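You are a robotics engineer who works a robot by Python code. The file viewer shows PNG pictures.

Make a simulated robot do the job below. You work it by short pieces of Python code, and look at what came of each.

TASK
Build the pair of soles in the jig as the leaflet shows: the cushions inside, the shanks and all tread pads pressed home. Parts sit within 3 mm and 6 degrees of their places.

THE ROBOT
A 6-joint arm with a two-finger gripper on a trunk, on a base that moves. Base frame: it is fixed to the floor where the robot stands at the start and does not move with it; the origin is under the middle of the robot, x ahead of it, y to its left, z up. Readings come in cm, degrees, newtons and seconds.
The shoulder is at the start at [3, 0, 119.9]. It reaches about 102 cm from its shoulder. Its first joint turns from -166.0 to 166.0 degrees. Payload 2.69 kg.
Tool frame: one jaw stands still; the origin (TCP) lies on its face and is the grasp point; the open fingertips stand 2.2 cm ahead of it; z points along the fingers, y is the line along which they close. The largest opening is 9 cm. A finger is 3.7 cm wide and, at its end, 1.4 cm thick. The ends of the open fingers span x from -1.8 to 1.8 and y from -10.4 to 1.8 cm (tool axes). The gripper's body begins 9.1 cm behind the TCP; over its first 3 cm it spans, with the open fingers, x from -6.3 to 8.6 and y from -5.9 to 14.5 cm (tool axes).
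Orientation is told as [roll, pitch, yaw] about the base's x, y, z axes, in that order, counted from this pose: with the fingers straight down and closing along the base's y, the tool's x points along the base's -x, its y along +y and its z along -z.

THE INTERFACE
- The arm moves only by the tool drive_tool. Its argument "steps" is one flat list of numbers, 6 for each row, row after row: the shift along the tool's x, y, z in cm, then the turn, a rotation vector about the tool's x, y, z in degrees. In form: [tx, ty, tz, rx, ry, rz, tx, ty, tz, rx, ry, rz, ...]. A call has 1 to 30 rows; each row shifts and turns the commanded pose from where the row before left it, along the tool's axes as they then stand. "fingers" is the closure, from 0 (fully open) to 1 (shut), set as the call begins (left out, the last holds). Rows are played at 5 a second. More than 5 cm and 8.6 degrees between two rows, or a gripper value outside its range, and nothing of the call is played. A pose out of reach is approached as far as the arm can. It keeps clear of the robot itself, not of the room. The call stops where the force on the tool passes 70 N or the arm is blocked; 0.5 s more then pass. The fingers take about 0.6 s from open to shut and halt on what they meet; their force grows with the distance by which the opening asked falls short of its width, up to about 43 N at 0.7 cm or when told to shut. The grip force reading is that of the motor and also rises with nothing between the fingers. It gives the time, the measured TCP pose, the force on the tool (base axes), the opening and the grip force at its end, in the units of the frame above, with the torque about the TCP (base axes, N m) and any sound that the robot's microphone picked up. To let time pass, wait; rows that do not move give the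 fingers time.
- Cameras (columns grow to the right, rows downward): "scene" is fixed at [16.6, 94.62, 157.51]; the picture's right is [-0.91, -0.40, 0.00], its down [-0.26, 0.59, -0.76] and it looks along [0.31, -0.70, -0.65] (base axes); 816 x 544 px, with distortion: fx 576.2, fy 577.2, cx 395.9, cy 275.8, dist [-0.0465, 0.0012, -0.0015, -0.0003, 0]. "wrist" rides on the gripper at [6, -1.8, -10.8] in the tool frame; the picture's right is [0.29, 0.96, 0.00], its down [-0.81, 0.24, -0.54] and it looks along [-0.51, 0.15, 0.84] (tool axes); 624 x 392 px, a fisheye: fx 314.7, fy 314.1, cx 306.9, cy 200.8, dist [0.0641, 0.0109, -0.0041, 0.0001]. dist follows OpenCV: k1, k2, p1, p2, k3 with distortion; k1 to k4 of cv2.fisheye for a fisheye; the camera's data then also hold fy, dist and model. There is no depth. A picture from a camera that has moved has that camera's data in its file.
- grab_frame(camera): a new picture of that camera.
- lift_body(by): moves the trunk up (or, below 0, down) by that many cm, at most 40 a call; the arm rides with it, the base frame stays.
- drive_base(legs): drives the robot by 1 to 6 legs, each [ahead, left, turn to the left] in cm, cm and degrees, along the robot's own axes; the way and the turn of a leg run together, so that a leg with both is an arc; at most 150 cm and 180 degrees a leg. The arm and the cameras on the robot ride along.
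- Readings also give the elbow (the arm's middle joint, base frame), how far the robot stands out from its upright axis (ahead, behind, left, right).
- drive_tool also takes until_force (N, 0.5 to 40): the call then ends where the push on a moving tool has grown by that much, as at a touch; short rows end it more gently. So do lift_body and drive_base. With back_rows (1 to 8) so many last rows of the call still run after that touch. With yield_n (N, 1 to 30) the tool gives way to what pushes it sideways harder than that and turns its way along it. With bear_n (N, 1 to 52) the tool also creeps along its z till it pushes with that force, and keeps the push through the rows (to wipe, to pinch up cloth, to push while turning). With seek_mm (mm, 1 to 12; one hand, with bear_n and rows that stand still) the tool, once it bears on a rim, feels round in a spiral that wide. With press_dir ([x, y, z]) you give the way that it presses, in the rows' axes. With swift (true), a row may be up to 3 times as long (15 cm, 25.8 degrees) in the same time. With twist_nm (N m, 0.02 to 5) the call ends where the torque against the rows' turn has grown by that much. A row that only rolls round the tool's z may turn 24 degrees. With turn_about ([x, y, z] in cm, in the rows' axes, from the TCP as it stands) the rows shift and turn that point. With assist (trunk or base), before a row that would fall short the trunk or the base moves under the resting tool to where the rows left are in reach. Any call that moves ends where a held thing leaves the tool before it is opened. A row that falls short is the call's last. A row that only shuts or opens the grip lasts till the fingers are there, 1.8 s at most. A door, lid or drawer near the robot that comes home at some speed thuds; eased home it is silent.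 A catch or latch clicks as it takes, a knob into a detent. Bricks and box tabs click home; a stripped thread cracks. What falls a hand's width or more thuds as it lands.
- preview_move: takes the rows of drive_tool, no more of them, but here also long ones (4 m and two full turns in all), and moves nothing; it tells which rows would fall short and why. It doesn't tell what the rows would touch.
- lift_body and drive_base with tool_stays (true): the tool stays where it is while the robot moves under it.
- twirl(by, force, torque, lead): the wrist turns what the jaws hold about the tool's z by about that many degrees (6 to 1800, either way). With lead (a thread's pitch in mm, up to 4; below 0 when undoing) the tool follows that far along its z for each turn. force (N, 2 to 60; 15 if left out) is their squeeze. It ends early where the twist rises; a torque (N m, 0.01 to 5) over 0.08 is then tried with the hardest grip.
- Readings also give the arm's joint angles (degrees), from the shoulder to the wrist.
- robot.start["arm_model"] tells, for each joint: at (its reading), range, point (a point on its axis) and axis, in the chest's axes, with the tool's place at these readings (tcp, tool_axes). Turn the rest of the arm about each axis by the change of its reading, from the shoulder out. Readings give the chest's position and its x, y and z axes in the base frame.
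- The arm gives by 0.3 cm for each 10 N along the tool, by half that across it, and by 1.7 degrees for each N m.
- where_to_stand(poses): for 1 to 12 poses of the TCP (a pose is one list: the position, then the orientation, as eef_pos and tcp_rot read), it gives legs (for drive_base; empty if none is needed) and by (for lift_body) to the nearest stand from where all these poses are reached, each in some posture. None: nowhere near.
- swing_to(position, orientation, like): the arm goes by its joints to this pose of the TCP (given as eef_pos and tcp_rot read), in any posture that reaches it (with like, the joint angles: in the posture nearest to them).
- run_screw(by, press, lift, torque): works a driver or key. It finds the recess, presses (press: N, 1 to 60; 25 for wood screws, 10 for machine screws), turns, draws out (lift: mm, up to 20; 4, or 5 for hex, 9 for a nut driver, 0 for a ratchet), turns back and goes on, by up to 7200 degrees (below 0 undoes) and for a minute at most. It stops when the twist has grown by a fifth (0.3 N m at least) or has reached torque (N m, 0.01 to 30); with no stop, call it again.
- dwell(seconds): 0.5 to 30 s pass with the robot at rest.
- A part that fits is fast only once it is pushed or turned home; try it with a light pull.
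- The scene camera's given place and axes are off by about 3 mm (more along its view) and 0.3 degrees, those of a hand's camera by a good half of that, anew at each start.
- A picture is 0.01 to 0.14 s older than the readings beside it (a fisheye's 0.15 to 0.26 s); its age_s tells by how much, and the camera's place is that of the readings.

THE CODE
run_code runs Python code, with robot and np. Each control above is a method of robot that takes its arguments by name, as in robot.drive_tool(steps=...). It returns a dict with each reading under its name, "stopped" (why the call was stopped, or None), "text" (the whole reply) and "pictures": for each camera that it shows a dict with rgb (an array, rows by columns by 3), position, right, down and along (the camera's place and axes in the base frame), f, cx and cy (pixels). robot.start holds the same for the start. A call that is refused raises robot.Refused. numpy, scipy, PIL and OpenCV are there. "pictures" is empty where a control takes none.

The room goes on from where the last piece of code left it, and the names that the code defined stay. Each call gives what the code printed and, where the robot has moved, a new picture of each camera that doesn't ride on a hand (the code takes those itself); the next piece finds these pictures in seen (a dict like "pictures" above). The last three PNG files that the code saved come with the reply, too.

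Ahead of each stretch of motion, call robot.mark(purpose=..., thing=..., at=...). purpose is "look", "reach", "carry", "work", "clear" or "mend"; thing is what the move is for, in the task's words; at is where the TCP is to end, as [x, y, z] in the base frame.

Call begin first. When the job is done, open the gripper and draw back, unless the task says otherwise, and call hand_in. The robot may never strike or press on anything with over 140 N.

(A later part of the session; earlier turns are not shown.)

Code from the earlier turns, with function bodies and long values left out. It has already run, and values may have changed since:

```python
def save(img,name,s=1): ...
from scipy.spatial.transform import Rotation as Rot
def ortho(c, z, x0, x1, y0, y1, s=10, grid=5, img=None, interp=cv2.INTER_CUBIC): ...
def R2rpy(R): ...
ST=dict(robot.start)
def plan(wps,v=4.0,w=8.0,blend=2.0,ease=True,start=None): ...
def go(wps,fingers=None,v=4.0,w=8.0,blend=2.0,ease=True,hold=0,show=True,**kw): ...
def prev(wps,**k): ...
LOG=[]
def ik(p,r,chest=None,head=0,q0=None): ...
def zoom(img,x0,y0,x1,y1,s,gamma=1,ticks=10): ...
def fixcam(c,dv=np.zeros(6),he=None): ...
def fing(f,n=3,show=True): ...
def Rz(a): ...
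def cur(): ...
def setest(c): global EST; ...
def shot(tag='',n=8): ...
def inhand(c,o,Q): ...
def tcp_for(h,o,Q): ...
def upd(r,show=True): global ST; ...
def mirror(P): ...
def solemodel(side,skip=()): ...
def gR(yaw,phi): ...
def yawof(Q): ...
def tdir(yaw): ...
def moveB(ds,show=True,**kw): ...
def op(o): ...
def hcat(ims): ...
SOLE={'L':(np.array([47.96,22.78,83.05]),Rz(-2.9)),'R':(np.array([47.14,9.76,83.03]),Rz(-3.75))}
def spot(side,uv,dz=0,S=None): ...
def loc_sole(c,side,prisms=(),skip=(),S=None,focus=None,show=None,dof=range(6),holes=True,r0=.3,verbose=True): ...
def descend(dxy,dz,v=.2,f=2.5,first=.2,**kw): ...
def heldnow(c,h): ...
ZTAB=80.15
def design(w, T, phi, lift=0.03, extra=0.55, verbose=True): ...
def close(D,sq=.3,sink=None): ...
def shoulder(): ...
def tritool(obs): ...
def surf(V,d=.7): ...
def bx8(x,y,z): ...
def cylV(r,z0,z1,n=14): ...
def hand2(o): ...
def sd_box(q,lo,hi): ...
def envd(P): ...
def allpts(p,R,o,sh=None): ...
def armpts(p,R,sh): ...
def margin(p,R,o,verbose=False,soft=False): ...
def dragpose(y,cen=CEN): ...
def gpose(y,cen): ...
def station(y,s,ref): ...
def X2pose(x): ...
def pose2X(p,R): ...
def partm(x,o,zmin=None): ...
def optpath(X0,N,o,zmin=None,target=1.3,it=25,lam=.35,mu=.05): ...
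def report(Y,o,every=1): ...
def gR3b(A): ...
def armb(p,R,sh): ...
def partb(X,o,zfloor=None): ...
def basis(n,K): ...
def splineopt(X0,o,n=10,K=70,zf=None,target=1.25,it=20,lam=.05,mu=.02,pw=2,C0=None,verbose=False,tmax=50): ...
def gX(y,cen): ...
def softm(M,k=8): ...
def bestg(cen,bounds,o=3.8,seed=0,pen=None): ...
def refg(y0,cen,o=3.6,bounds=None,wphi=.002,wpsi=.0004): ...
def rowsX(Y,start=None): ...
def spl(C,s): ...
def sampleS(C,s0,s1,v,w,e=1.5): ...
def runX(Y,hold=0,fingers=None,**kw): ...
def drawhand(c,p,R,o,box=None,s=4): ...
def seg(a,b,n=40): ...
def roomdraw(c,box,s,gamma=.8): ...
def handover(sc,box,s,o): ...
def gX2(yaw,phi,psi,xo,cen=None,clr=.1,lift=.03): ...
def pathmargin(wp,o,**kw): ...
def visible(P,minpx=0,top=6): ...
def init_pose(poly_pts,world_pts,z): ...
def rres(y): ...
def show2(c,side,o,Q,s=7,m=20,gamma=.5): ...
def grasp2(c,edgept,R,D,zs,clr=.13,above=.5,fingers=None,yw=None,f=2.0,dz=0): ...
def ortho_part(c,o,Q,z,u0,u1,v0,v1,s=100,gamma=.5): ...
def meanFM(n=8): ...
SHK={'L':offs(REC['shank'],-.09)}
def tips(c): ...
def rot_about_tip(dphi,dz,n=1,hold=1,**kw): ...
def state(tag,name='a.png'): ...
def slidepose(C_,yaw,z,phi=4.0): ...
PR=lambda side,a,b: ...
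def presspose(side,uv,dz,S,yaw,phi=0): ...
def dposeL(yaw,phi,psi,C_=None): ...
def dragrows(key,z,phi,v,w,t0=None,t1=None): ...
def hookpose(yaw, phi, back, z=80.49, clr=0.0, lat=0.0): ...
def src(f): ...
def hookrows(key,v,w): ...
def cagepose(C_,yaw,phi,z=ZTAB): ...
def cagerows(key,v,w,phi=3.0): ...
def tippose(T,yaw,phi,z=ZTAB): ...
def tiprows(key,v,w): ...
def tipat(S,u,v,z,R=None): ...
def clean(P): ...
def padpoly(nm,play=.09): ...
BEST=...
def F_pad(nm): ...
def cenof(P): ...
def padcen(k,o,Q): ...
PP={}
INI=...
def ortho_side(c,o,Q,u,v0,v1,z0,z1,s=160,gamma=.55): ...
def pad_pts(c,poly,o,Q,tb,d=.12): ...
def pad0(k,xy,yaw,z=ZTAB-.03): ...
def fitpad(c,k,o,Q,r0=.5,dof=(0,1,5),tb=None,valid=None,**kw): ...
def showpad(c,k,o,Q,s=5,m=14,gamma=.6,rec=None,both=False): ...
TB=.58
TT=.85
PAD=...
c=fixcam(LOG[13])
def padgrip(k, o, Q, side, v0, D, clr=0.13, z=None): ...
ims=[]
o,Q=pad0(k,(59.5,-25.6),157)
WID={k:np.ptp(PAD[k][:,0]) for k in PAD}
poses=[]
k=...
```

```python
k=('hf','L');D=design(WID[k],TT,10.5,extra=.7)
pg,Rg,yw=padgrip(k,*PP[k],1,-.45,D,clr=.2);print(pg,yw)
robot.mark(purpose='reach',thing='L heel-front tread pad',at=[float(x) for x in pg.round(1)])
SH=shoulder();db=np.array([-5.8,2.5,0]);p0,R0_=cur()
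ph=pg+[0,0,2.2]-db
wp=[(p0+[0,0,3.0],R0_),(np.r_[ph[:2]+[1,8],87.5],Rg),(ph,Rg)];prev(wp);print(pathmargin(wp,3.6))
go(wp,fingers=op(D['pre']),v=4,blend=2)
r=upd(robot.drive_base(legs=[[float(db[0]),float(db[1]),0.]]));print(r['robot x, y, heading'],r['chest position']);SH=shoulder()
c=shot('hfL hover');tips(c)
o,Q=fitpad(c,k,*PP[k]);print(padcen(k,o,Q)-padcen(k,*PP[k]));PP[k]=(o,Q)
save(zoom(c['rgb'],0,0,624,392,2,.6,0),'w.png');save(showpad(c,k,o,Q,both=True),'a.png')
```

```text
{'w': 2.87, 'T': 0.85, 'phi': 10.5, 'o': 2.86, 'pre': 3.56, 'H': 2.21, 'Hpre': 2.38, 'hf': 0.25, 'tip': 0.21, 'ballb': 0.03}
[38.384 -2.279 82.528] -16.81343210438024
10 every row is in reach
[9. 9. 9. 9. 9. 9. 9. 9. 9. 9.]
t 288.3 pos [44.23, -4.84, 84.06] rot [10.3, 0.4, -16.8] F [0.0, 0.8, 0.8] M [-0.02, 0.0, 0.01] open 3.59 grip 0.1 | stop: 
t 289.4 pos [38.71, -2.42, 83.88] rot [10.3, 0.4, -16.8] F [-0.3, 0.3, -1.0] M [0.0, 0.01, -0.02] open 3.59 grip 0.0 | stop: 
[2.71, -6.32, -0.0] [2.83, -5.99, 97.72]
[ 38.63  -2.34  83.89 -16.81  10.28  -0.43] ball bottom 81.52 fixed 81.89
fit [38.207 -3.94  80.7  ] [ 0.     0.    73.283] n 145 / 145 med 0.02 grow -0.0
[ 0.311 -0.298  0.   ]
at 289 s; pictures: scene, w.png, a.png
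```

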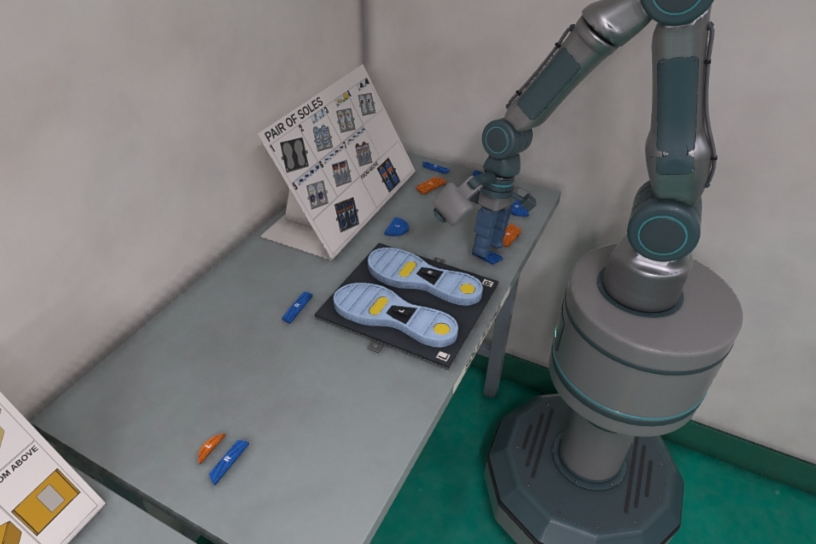

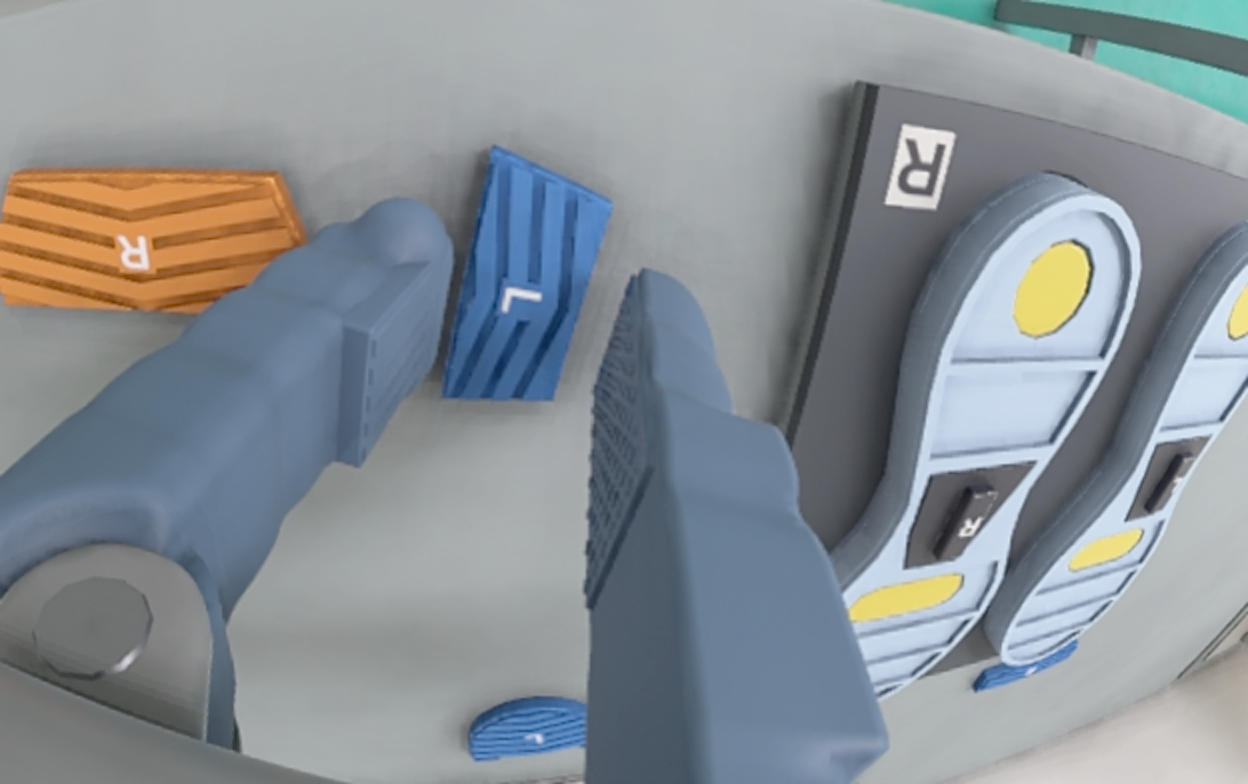

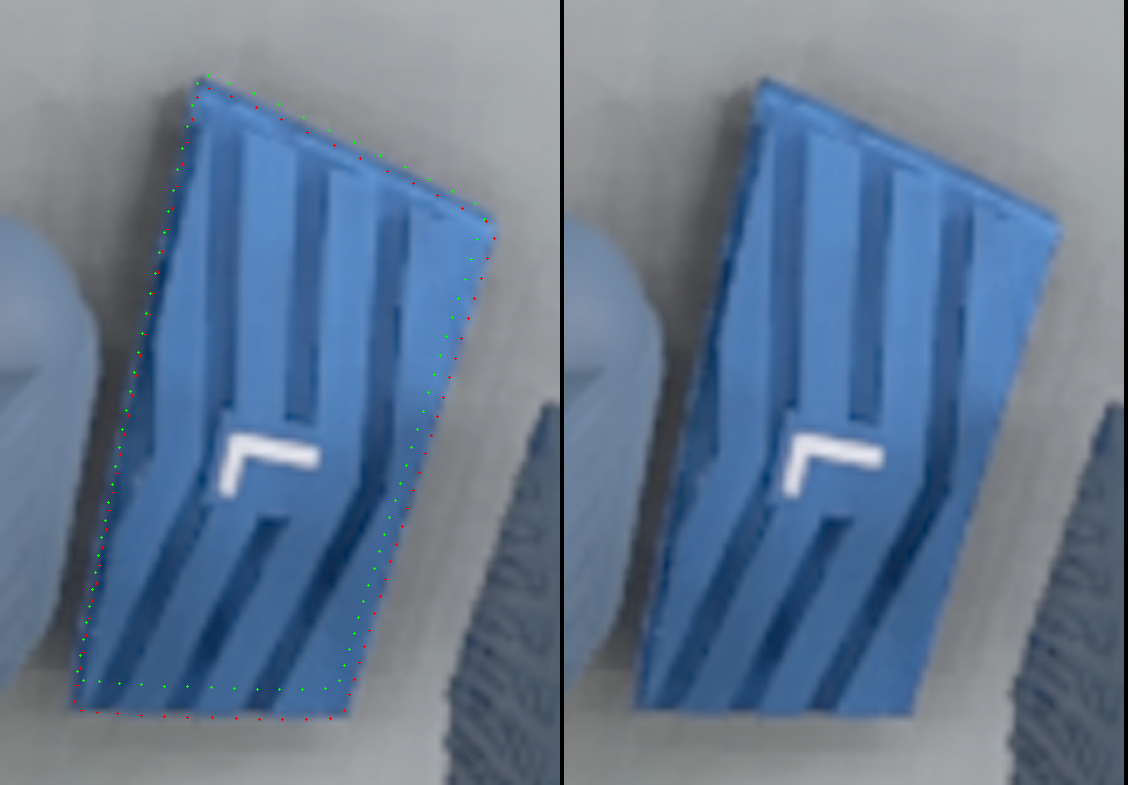

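```python
PLACED={'L':[],'R':[]}
def prisms_on(side,S):
    a=S[0]+S[1][:,2]*.08;out=[(SHK[side],.08,a,S[1])]+PR(side,a,S[1])
    for nm in PLACED[side]: out.append((PAD[(nm,side)],TT-.3,S[0]+S[1][:,2]*(TT-.3),S[1]))
    return out
def locS(c,side,extra=(),S=None,show=None,r0=.3,skip=(),**kw):
    S=SOLE[side] if S is None else S
    return loc_sole(c,side,prisms_on(side,S)+list(extra),skip=('round','obl','shank')+tuple(PLACED[side])+tuple(skip),S=S,show=show,r0=r0,**kw)
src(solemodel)
Sx=locS(c,'R',r0=.6,show='b.png',dof=(0,1,5));print(Sx[0]-SOLE['R'][0])
def grip_pad(c,k,side,v0,D,clr=.18,sq=.32,above=.5):
    pg,Rg,yw=padgrip(k,*PP[k],side,v0,D,clr=clr);setest(c)
    rows=plan([(np.r_[pg[:2],max(pg[2]+1.0,min(c['p'][2]-.5,pg[2]+1.6))],Rg),(pg+[0,0,above],Rg)],v=1.2,blend=.3)
    n=int((above+.45)/.15);rows=np.vstack([rows,np.tile(np.r_[Rg.T@[0,0,-.15],0,0,0],(n,1))])
    r=upd(robot.drive_tool(steps=[float(x) for x in rows.ravel()],until_force=2.0))
    zt=r['eef_pos'][2]-D['Hpre'];print('   touch at',round(zt,2))
    return zt
zt=grip_pad(c,k,1,-.45,D)
if abs(zt-ZTAB)<.25:
    r=close(D,sq=.32)
    c=shot('hfL grip');tips(c);o,Q=PP[k]
    o,Q=fitpad(c,k,o+tdir(yw)*.15,Q,r0=.3);h=inhand(c,o,Q);print(h[0])
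    save(showpad(c,k,o,Q,both=True,m=25),'a.png')
```

```text
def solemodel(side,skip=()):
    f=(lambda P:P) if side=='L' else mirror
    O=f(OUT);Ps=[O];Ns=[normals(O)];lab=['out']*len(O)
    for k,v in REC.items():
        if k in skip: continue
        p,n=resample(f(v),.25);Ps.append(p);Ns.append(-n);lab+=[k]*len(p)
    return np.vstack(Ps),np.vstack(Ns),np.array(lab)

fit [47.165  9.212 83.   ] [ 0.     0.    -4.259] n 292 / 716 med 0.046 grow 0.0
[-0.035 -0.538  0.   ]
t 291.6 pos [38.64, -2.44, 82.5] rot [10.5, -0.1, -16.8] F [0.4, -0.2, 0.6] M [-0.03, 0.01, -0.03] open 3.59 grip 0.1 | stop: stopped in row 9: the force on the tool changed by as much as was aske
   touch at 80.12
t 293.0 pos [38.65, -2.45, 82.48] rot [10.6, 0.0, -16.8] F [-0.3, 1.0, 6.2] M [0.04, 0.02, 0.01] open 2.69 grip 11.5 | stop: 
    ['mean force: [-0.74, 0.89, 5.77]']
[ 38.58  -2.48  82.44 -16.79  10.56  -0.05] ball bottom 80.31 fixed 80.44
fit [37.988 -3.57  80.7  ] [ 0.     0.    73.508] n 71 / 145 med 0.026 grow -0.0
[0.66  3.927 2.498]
at 293 s; pictures: scene, b.png, a.png
```

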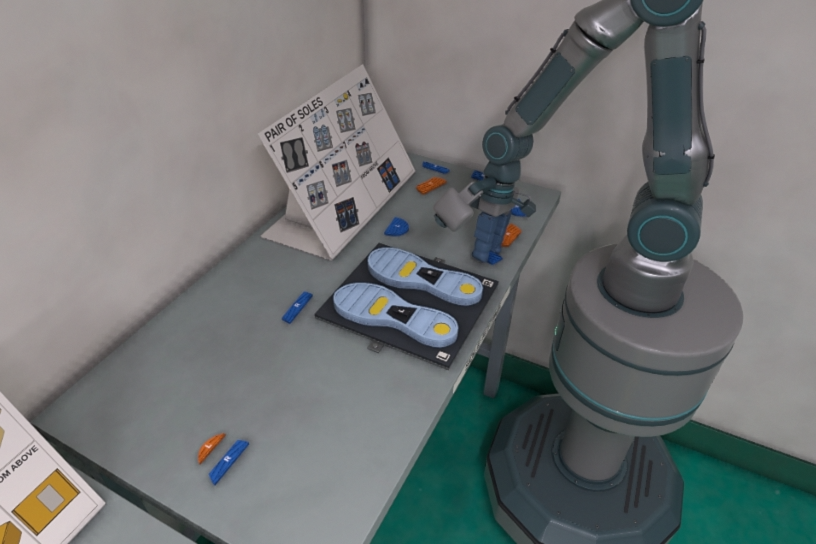

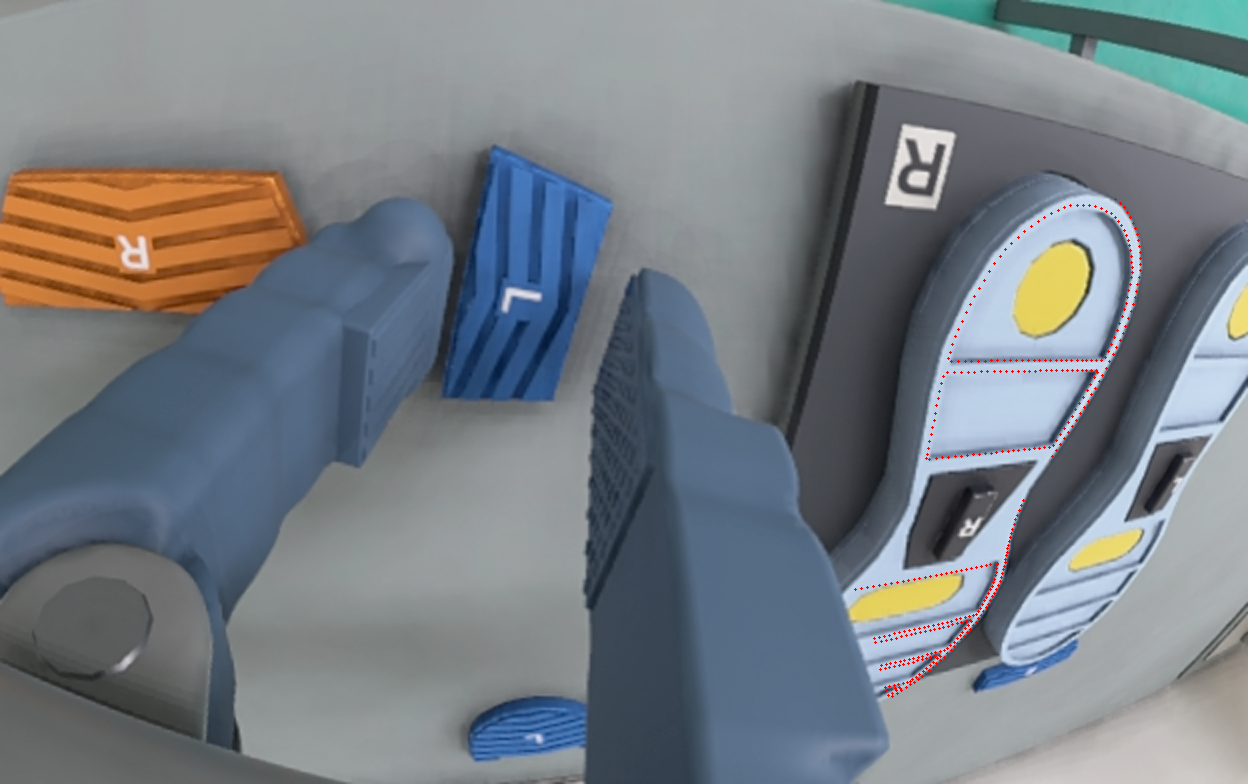

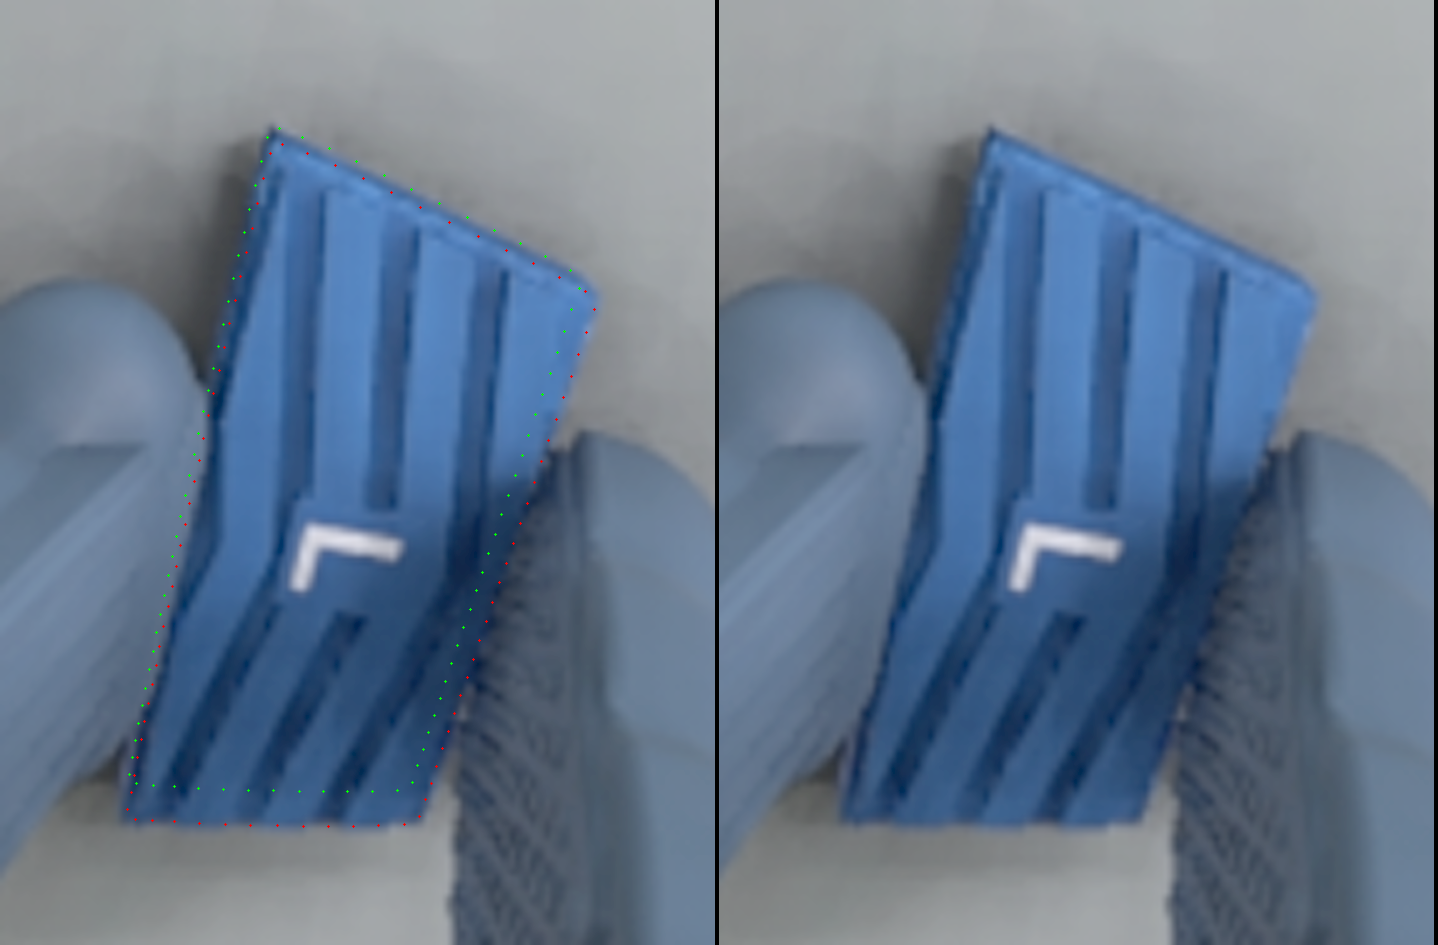

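```python
r=moveB([(0,0,-.2),(0,0,0),(0,0,0),(0,0,0)],fingers=op(3.15))
print('tips',end=' ');c=shot('hfL regrip');tips(c)
r=fing(op(2.52),4)
c=shot('hfL grip2');tips(c)
o,Q=fitpad(c,k,o,Q,r0=.3);h=inhand(c,o,Q);print(h[0])
save(showpad(c,k,o,Q,both=True,m=25),'a.png')
```

```text
t 294.1 pos [38.62, -2.49, 82.45] rot [10.3, -0.2, -16.9] F [-0.3, -1.3, 6.9] M [-0.27, 0.15, 0.02] open 3.13 grip 0.1 | stop: 
    ['mean force: [-1.04, -0.13, 6.61]']
tips [ 38.55  -2.49  82.43 -16.91  10.2    0.15] ball bottom 80.19 fixed 80.43
t 295.2 pos [38.59, -2.53, 82.42] rot [10.4, -0.2, -16.9] F [-1.9, -1.4, 6.0] M [-0.04, 0.03, 0.06] open 2.77 grip 15.6 | stop: 
    ['mean force: [-1.32, -1.8, 6.42]']
[ 38.47  -2.54  82.42 -16.87  10.34   0.16] ball bottom 80.28 fixed 80.42
fit [37.951 -3.624 80.7  ] [ 0.    0.   74.49] n 68 / 145 med 0.012 grow 0.0
[0.699 3.958 2.468]
at 295 s; pictures: scene, a.png
```

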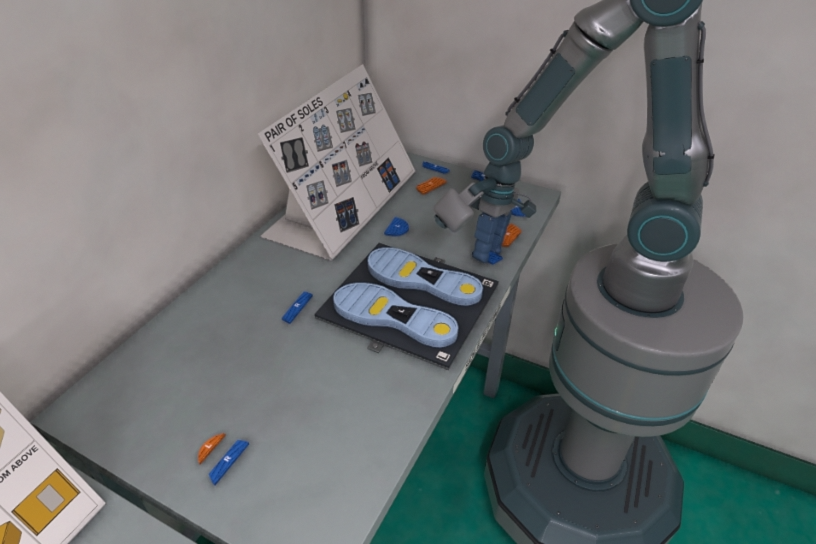

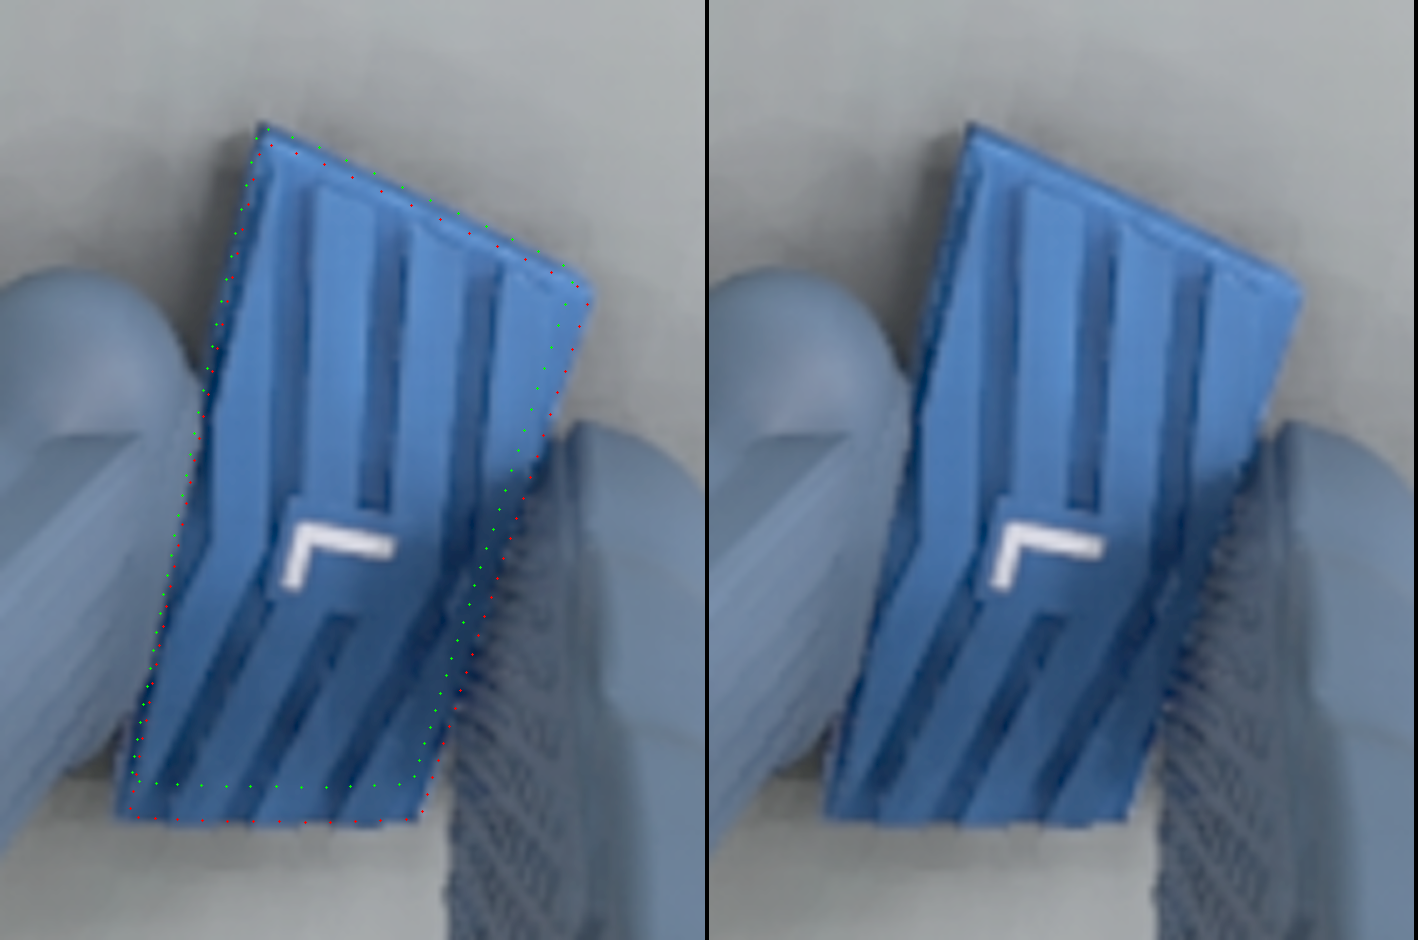

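```python
pT,RT=tcp_for(h,spot('L',(0,0))+[0,-.3,TB],SOLE['L'][1])
robot.mark(purpose='carry',thing='L heel-front tread pad',at=[float(x) for x in pT.round(1)])
r=moveB([(0,0,.3),(0,0,.5),(0,0,.5),(0,0,0),(0,0,0),(0,0,0)])
c2=shot('hfL lifted');tips(c2)
a,b=heldnow(c2,h);a2,b2=fitpad(c2,k,a,b,r0=.3);print(b.T@(a2-a),yawof(b.T@b2))
save(hcat([zoom(c['rgb'],200,70,340,250,6,.6,0),zoom(c2['rgb'],200,70,340,250,6,.6,0)]),'a.png')
```

```text
t 296.7 pos [38.63, -2.51, 83.43] rot [10.5, -0.2, -16.9] F [0.6, -0.5, -0.7] M [-0.03, -0.02, -0.01] open 2.77 grip 14.9 | stop: 
    ['mean force: [-0.11, -0.14, 0.02]']
[ 38.55  -2.59  83.51 -16.88  10.44   0.19] ball bottom 81.37 fixed 81.51
fit [38.025 -3.671 81.789] [-0.034 -0.099 74.288] n 68 / 145 med 0.011 grow 0.0
[ 0.005 -0.018 -0.   ] -0.20145774768906657
at 297 s; pictures: scene, a.png
```

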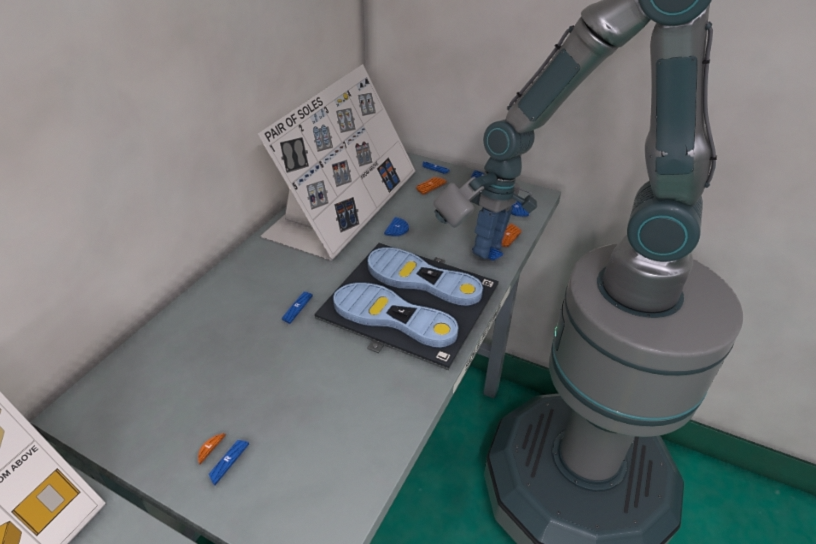

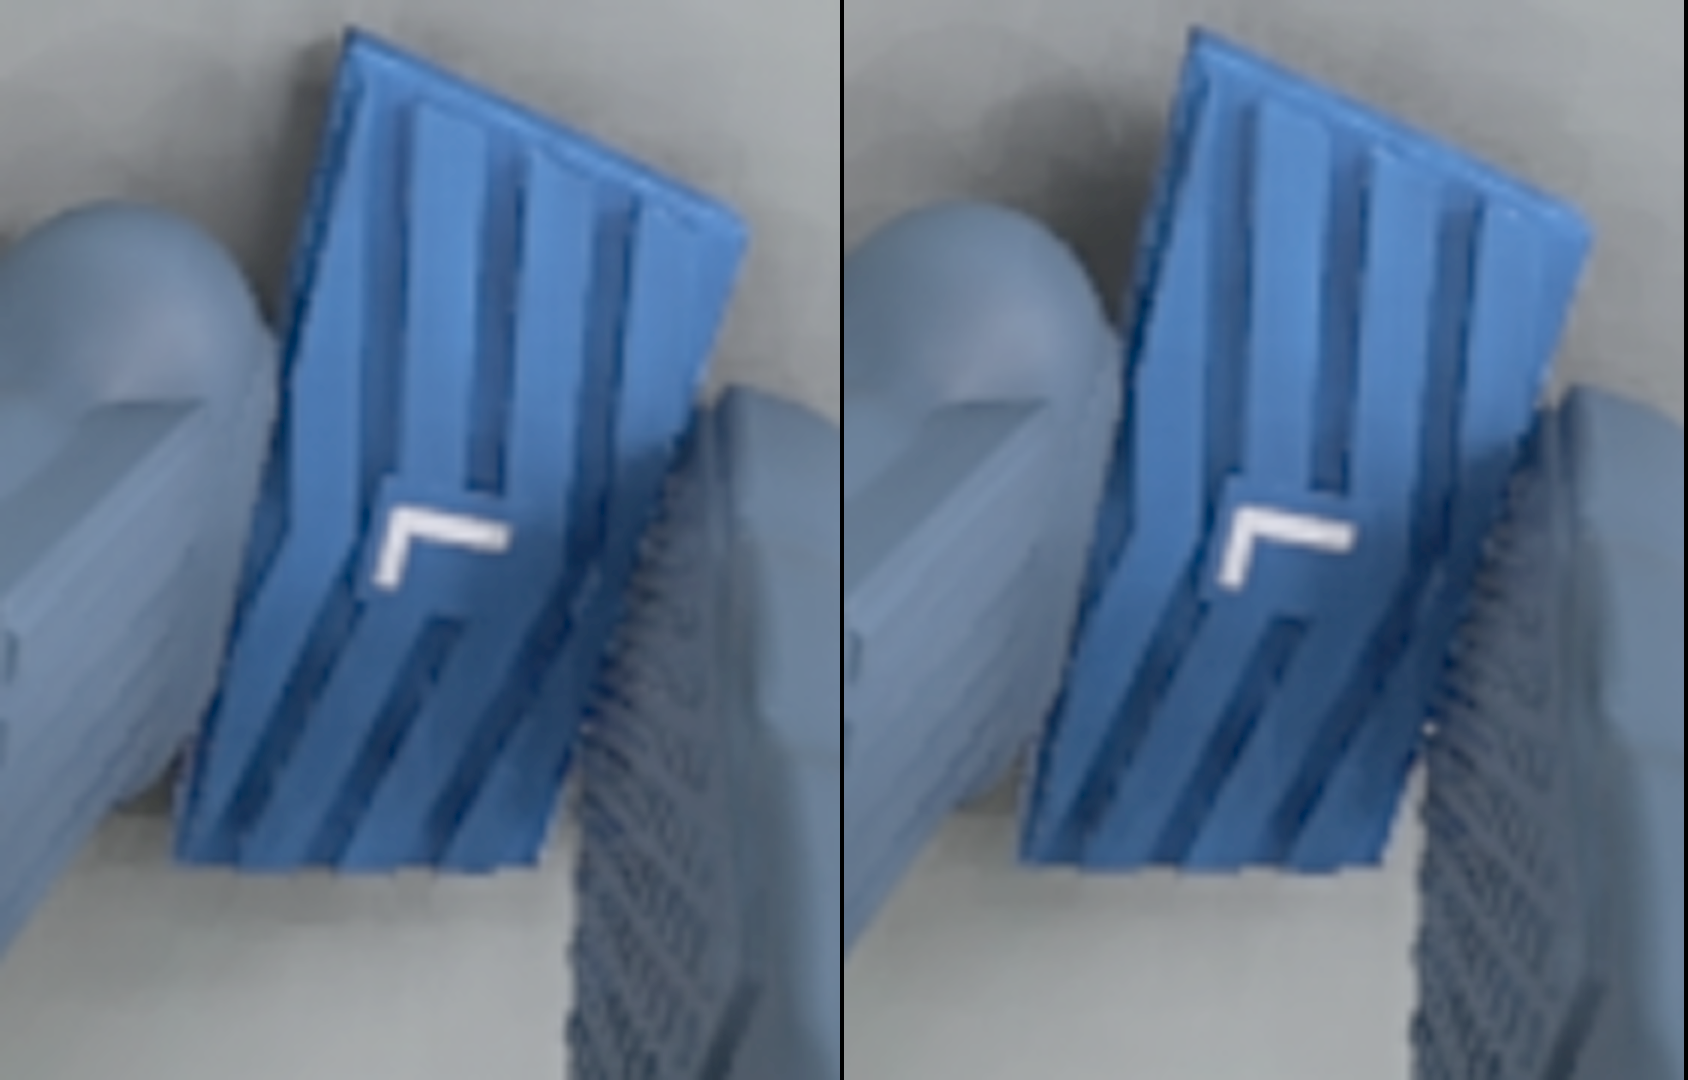

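```python
def square_inhand(c,k,o,Q,side=1,ang=None):
    # the pad's flat side lies on the fixed face: take its yaw from the hand
    yw=pose2X(c['p'],c['R'])[3];Qn=Rz(yw+(90*side if ang is None else ang)-yawof(Q))@Q;ce=np.r_[cenof(PAD[k]),0]
    return fitpad(c,k,o+Q@ce-Qn@ce,Qn,r0=.2,dof=(0,1))
a,b=square_inhand(c2,k,a2,b2);h=inhand(c2,a,b);print(h[0])
for s_ in 'LR': SOLE[s_]=(SOLE[s_][0]+[.1,-.35,0],SOLE[s_][1])
def padprism(k,a,b): return [(PAD[k],TT,a+b[:,2]*(TT-TB),b)]
def checkpad(c,k,h,show='a.png',refit=True,r0=.3,S=None):
    a,b=heldnow(c,h)
    if refit:
        a2,b2=fitpad(c,k,a,b,r0=.15,dof=(0,1),verbose=False);print('   shift in hand',(b.T@(a2-a)).round(2));a,b=a2,b2
    S=locS(c,k[1],padprism(k,a,b),show=show,r0=r0,S=S);ce=np.r_[cenof(PAD[k]),0]
    e=S[1].T@(a+b@(ce-[0,0,TB])-S[0])-ce;er=Rot.from_matrix(S[1].T@b).as_euler('xyz',degrees=True)
    print('   bottom centre - place',e,'turn',er);return a,b,S,e,er
def nudgepad(c,k,a,b,S,e,er,want,hold=3,fy=1.,tilt=0.,v=1.0,**kw):
    setest(c);p,R=cur();cen=a+b@np.r_[cenof(PAD[k]),-TB]
    dR=S[1]@Rot.from_euler('xyz',[-er[0]*tilt,-er[1]*tilt,-er[2]*fy],degrees=True).as_matrix()@S[1].T
    p2=cen+S[1]@(np.array(want)-e)+dR@(p-cen)
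    rows=plan([(p2,dR@R)],v=v,ease=False);rows=np.vstack([rows,np.zeros((hold,6))])
    return upd(robot.drive_tool(steps=[float(x) for x in rows.ravel()],**kw))
def carrypad(c,k,h,via=(),hover=1.5,up=5.0,v=4,dry=False,w=8):
    S=SOLE[k[1]];pT,RT=tcp_for(h,S[0]+[0,0,TB+hover],S[1]);setest(c);p0,R0_=cur()
    wp=[(np.r_[p0[:2],max(p0[2]+1,82.3+up)],R0_)]+list(via)+[(pT+[0,0,1.5],RT),(pT,RT)]
    prev(wp,v=v,w=w,blend=1.5);print(pose2X(pT,RT).round(1),'margins',pathmargin(wp,ST['opening'],v=v,w=w,blend=1.5))
    if not dry: return go(wp,v=v,w=w,blend=1.5,hold=4)
carrypad(c2,k,h)
c=shot('hfL over');tips(c)
a,b,S,e,er=checkpad(c,k,h,r0=.5)
save(showpad(c,k,a,b,both=True,m=25,rec=S),'b.png')
```

```text
fit [38.02  -3.717 81.789] [-0.034 -0.099 73.124] n 69 / 145 med 0.02 grow 0.0
[0.56  3.927 2.463]
13 every row is in reach
[ 43.7  22.3  86.8 -92.8  10.3   0.2] margins [9. 9. 9. 9. 9. 9. 9. 9. 9. 9. 9. 9. 9.]
t 300.5 pos [43.75, 22.37, 86.87] rot [10.4, 0.1, -92.5] F [0.5, -0.8, 0.1] M [0.01, -0.02, 0.0] open 2.77 grip 15.0 | stop: 
    ['mean force: [-0.16, -0.2, -0.37]']
[ 43.71  22.39  86.86 -92.45  10.37  -0.13] ball bottom 84.72 fixed 84.87
   shift in hand [ 0.01 -0.04 -0.  ]
fit [47.907 23.021 83.118] [ 0.452  0.292 -2.91 ] n 387 / 716 med 0.018 grow 0.0
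   bottom centre - place [ 0.152 -0.313  1.423] turn [-0.168 -0.319  0.466]
at 301 s; pictures: scene, a.png, b.png
```

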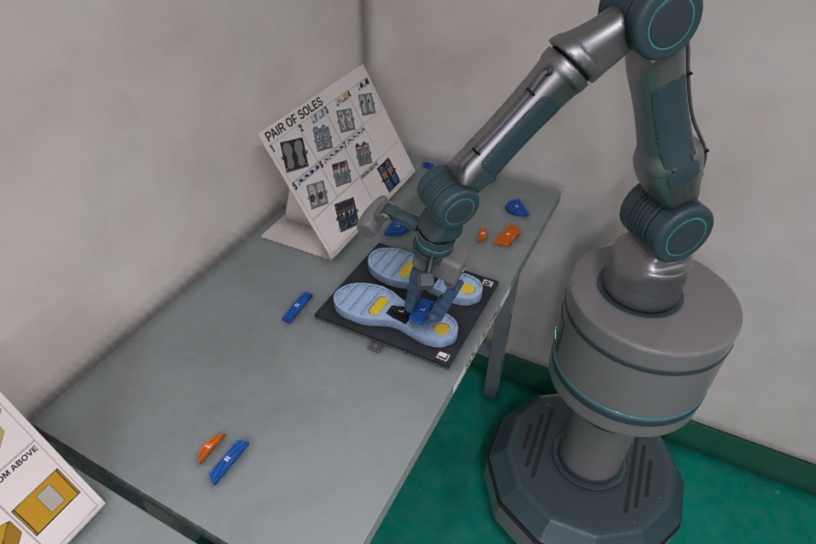

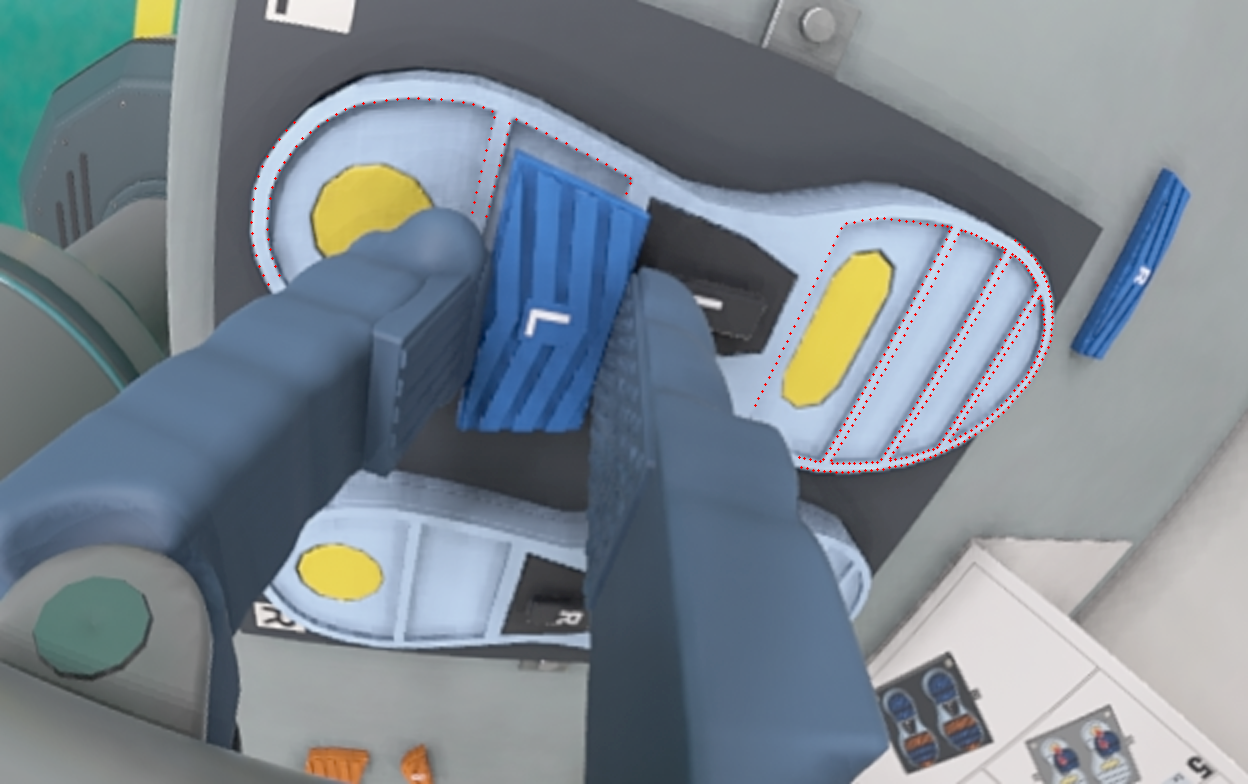

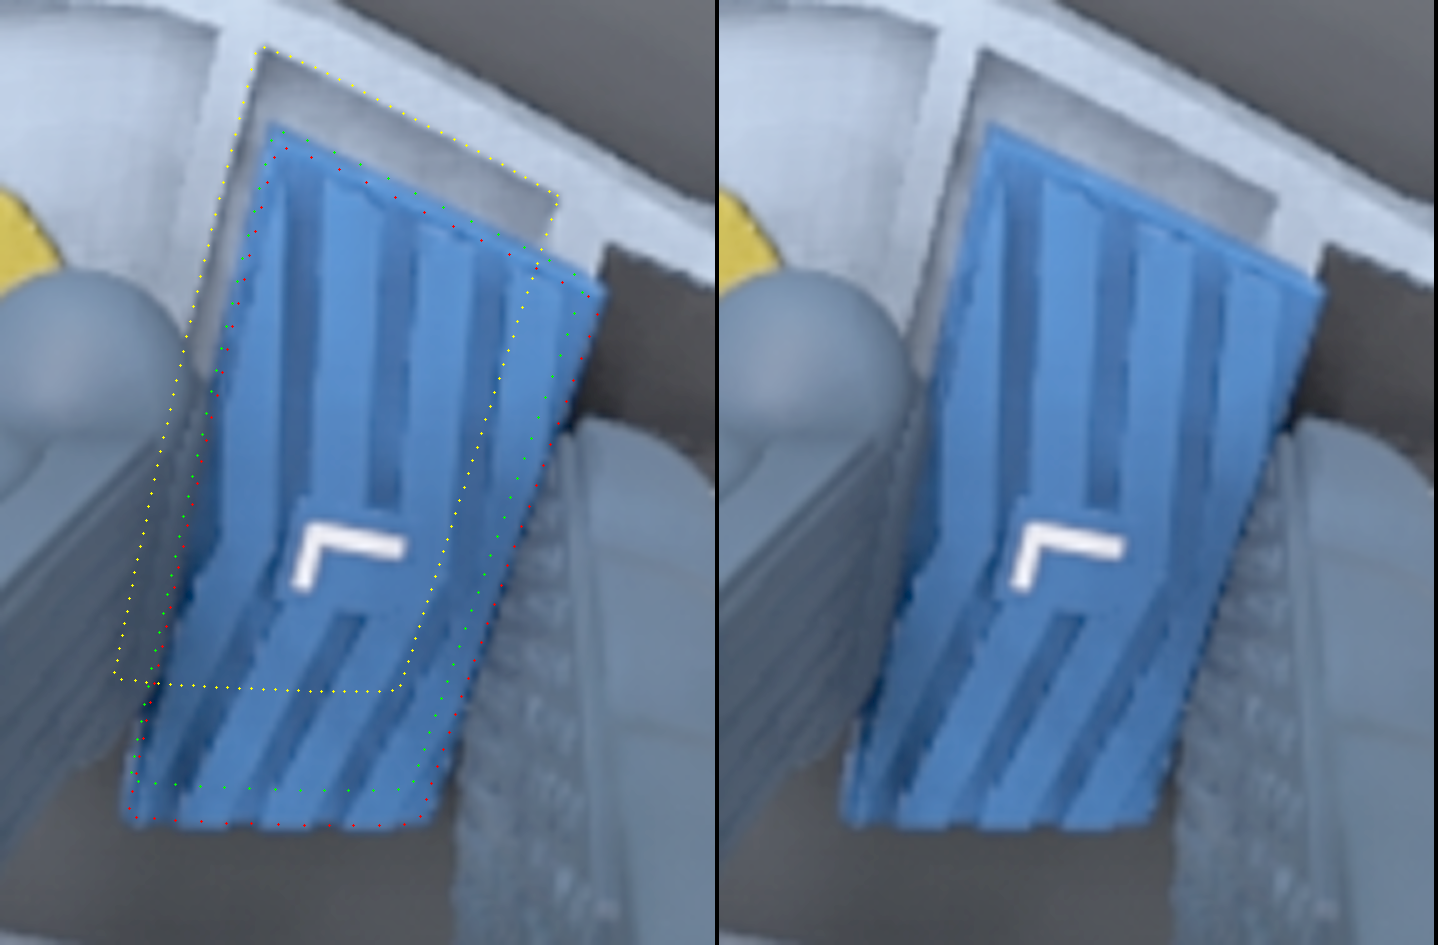

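```python
SOLE['L']=(np.array([47.93,22.97,83.02]),Rz(-2.95));SOLE['R']=(np.array([47.1,9.8,83.02]),Rz(-3.85))
h=inhand(c,a,b)
nudgepad(c,k,a,b,S,e,er,(0,0,.4))
c=shot('hfL low');tips(c)
a,b,S,e,er=checkpad(c,k,h,show=None)
save(showpad(c,k,a,b,both=True,m=25,rec=S),'b.png')
```

```text
t 301.6 pos [43.65, 22.55, 85.79] rot [10.4, -0.1, -92.9] F [0.9, 0.9, -0.6] M [-0.03, 0.03, 0.0] open 2.77 grip 15.7 | stop: 
    ['mean force: [0.35, -0.31, -0.37]']
[ 43.53  22.64  85.73 -92.95  10.4    0.01] ball bottom 83.59 fixed 83.74
   shift in hand [-0.01  0.    0.  ]
fit [47.911 23.011 82.97 ] [ 0.339  0.152 -2.892] n 355 / 716 med 0.02 grow 0.0
   bottom centre - place [-0.048 -0.059  0.45 ] turn [-0.186 -0.207 -0.058]
at 302 s; pictures: scene, b.png
```

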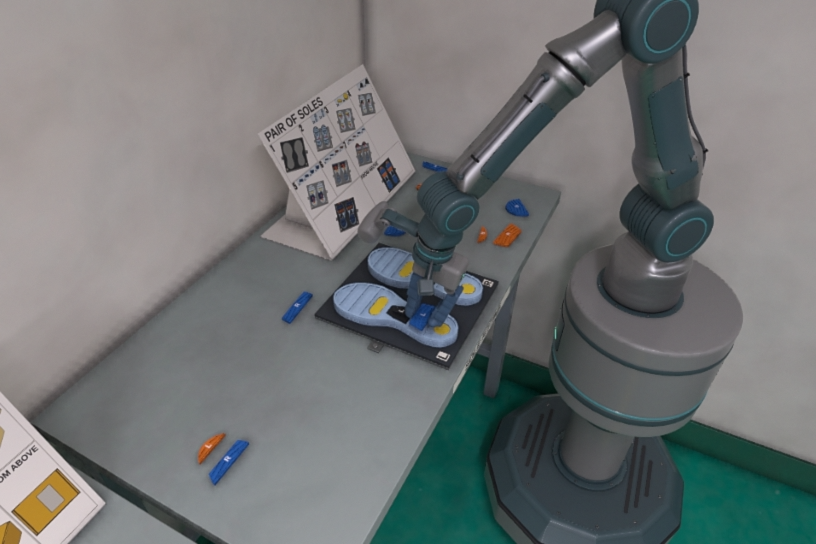

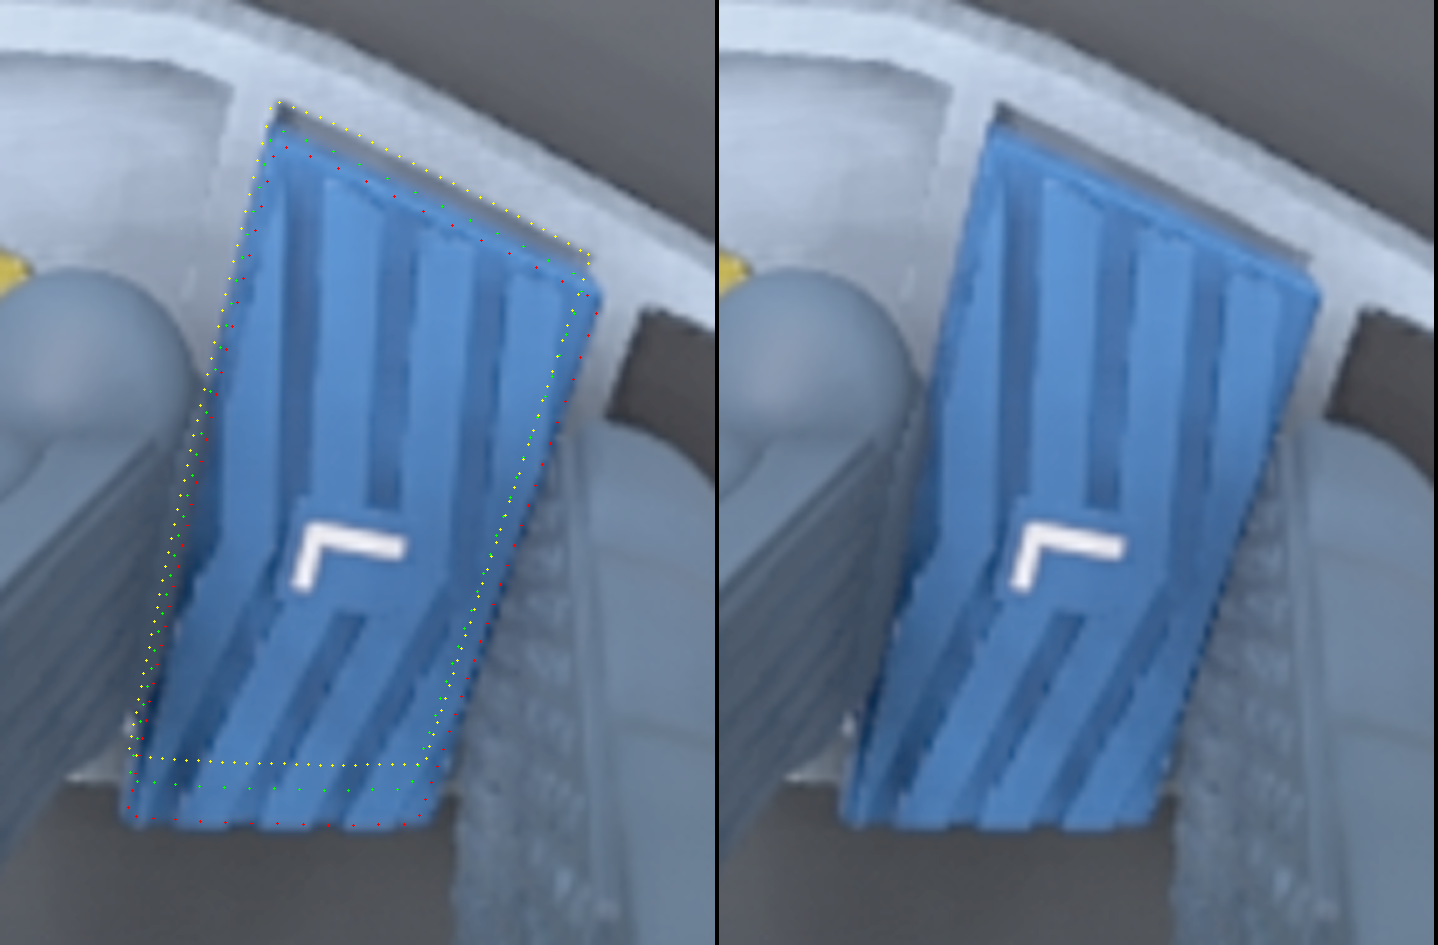

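```python
def lower(c,S,e,dz,f=2.0,want=(0,0),g=.8):
    setest(c);d=S[1]@np.r_[(np.array(want)-e[:2])*g,0]
    return descend(d[:2],dz,v=.12,f=f,first=.15)
lower(c,S,e,.8)
c=shot('hfL down');tips(c)
a,b,S,e,er=checkpad(c,k,h,show=None)
save(showpad(c,k,a,b,both=True,m=25,rec=S),'b.png')
```

```text
t 303.5 pos [43.54, 22.78, 85.24] rot [10.4, -0.2, -93.0] F [-0.2, 0.3, -0.2] M [-0.04, 0.02, 0.03] open 2.77 grip 15.2 | stop: stopped in row 7: the force on the tool changed by as much as was aske
[ 43.47  22.78  85.21 -92.99  10.34   0.1 ] ball bottom 83.07 fixed 83.22
   shift in hand [-0.02  0.03  0.  ]
fit [47.861 23.048 83.036] [ 0.291  0.226 -2.949] n 350 / 716 med 0.021 grow 0.0
   bottom centre - place [-0.075  0.052 -0.142] turn [-0.235 -0.227 -0.04 ]
at 303 s; pictures: scene, b.png
```

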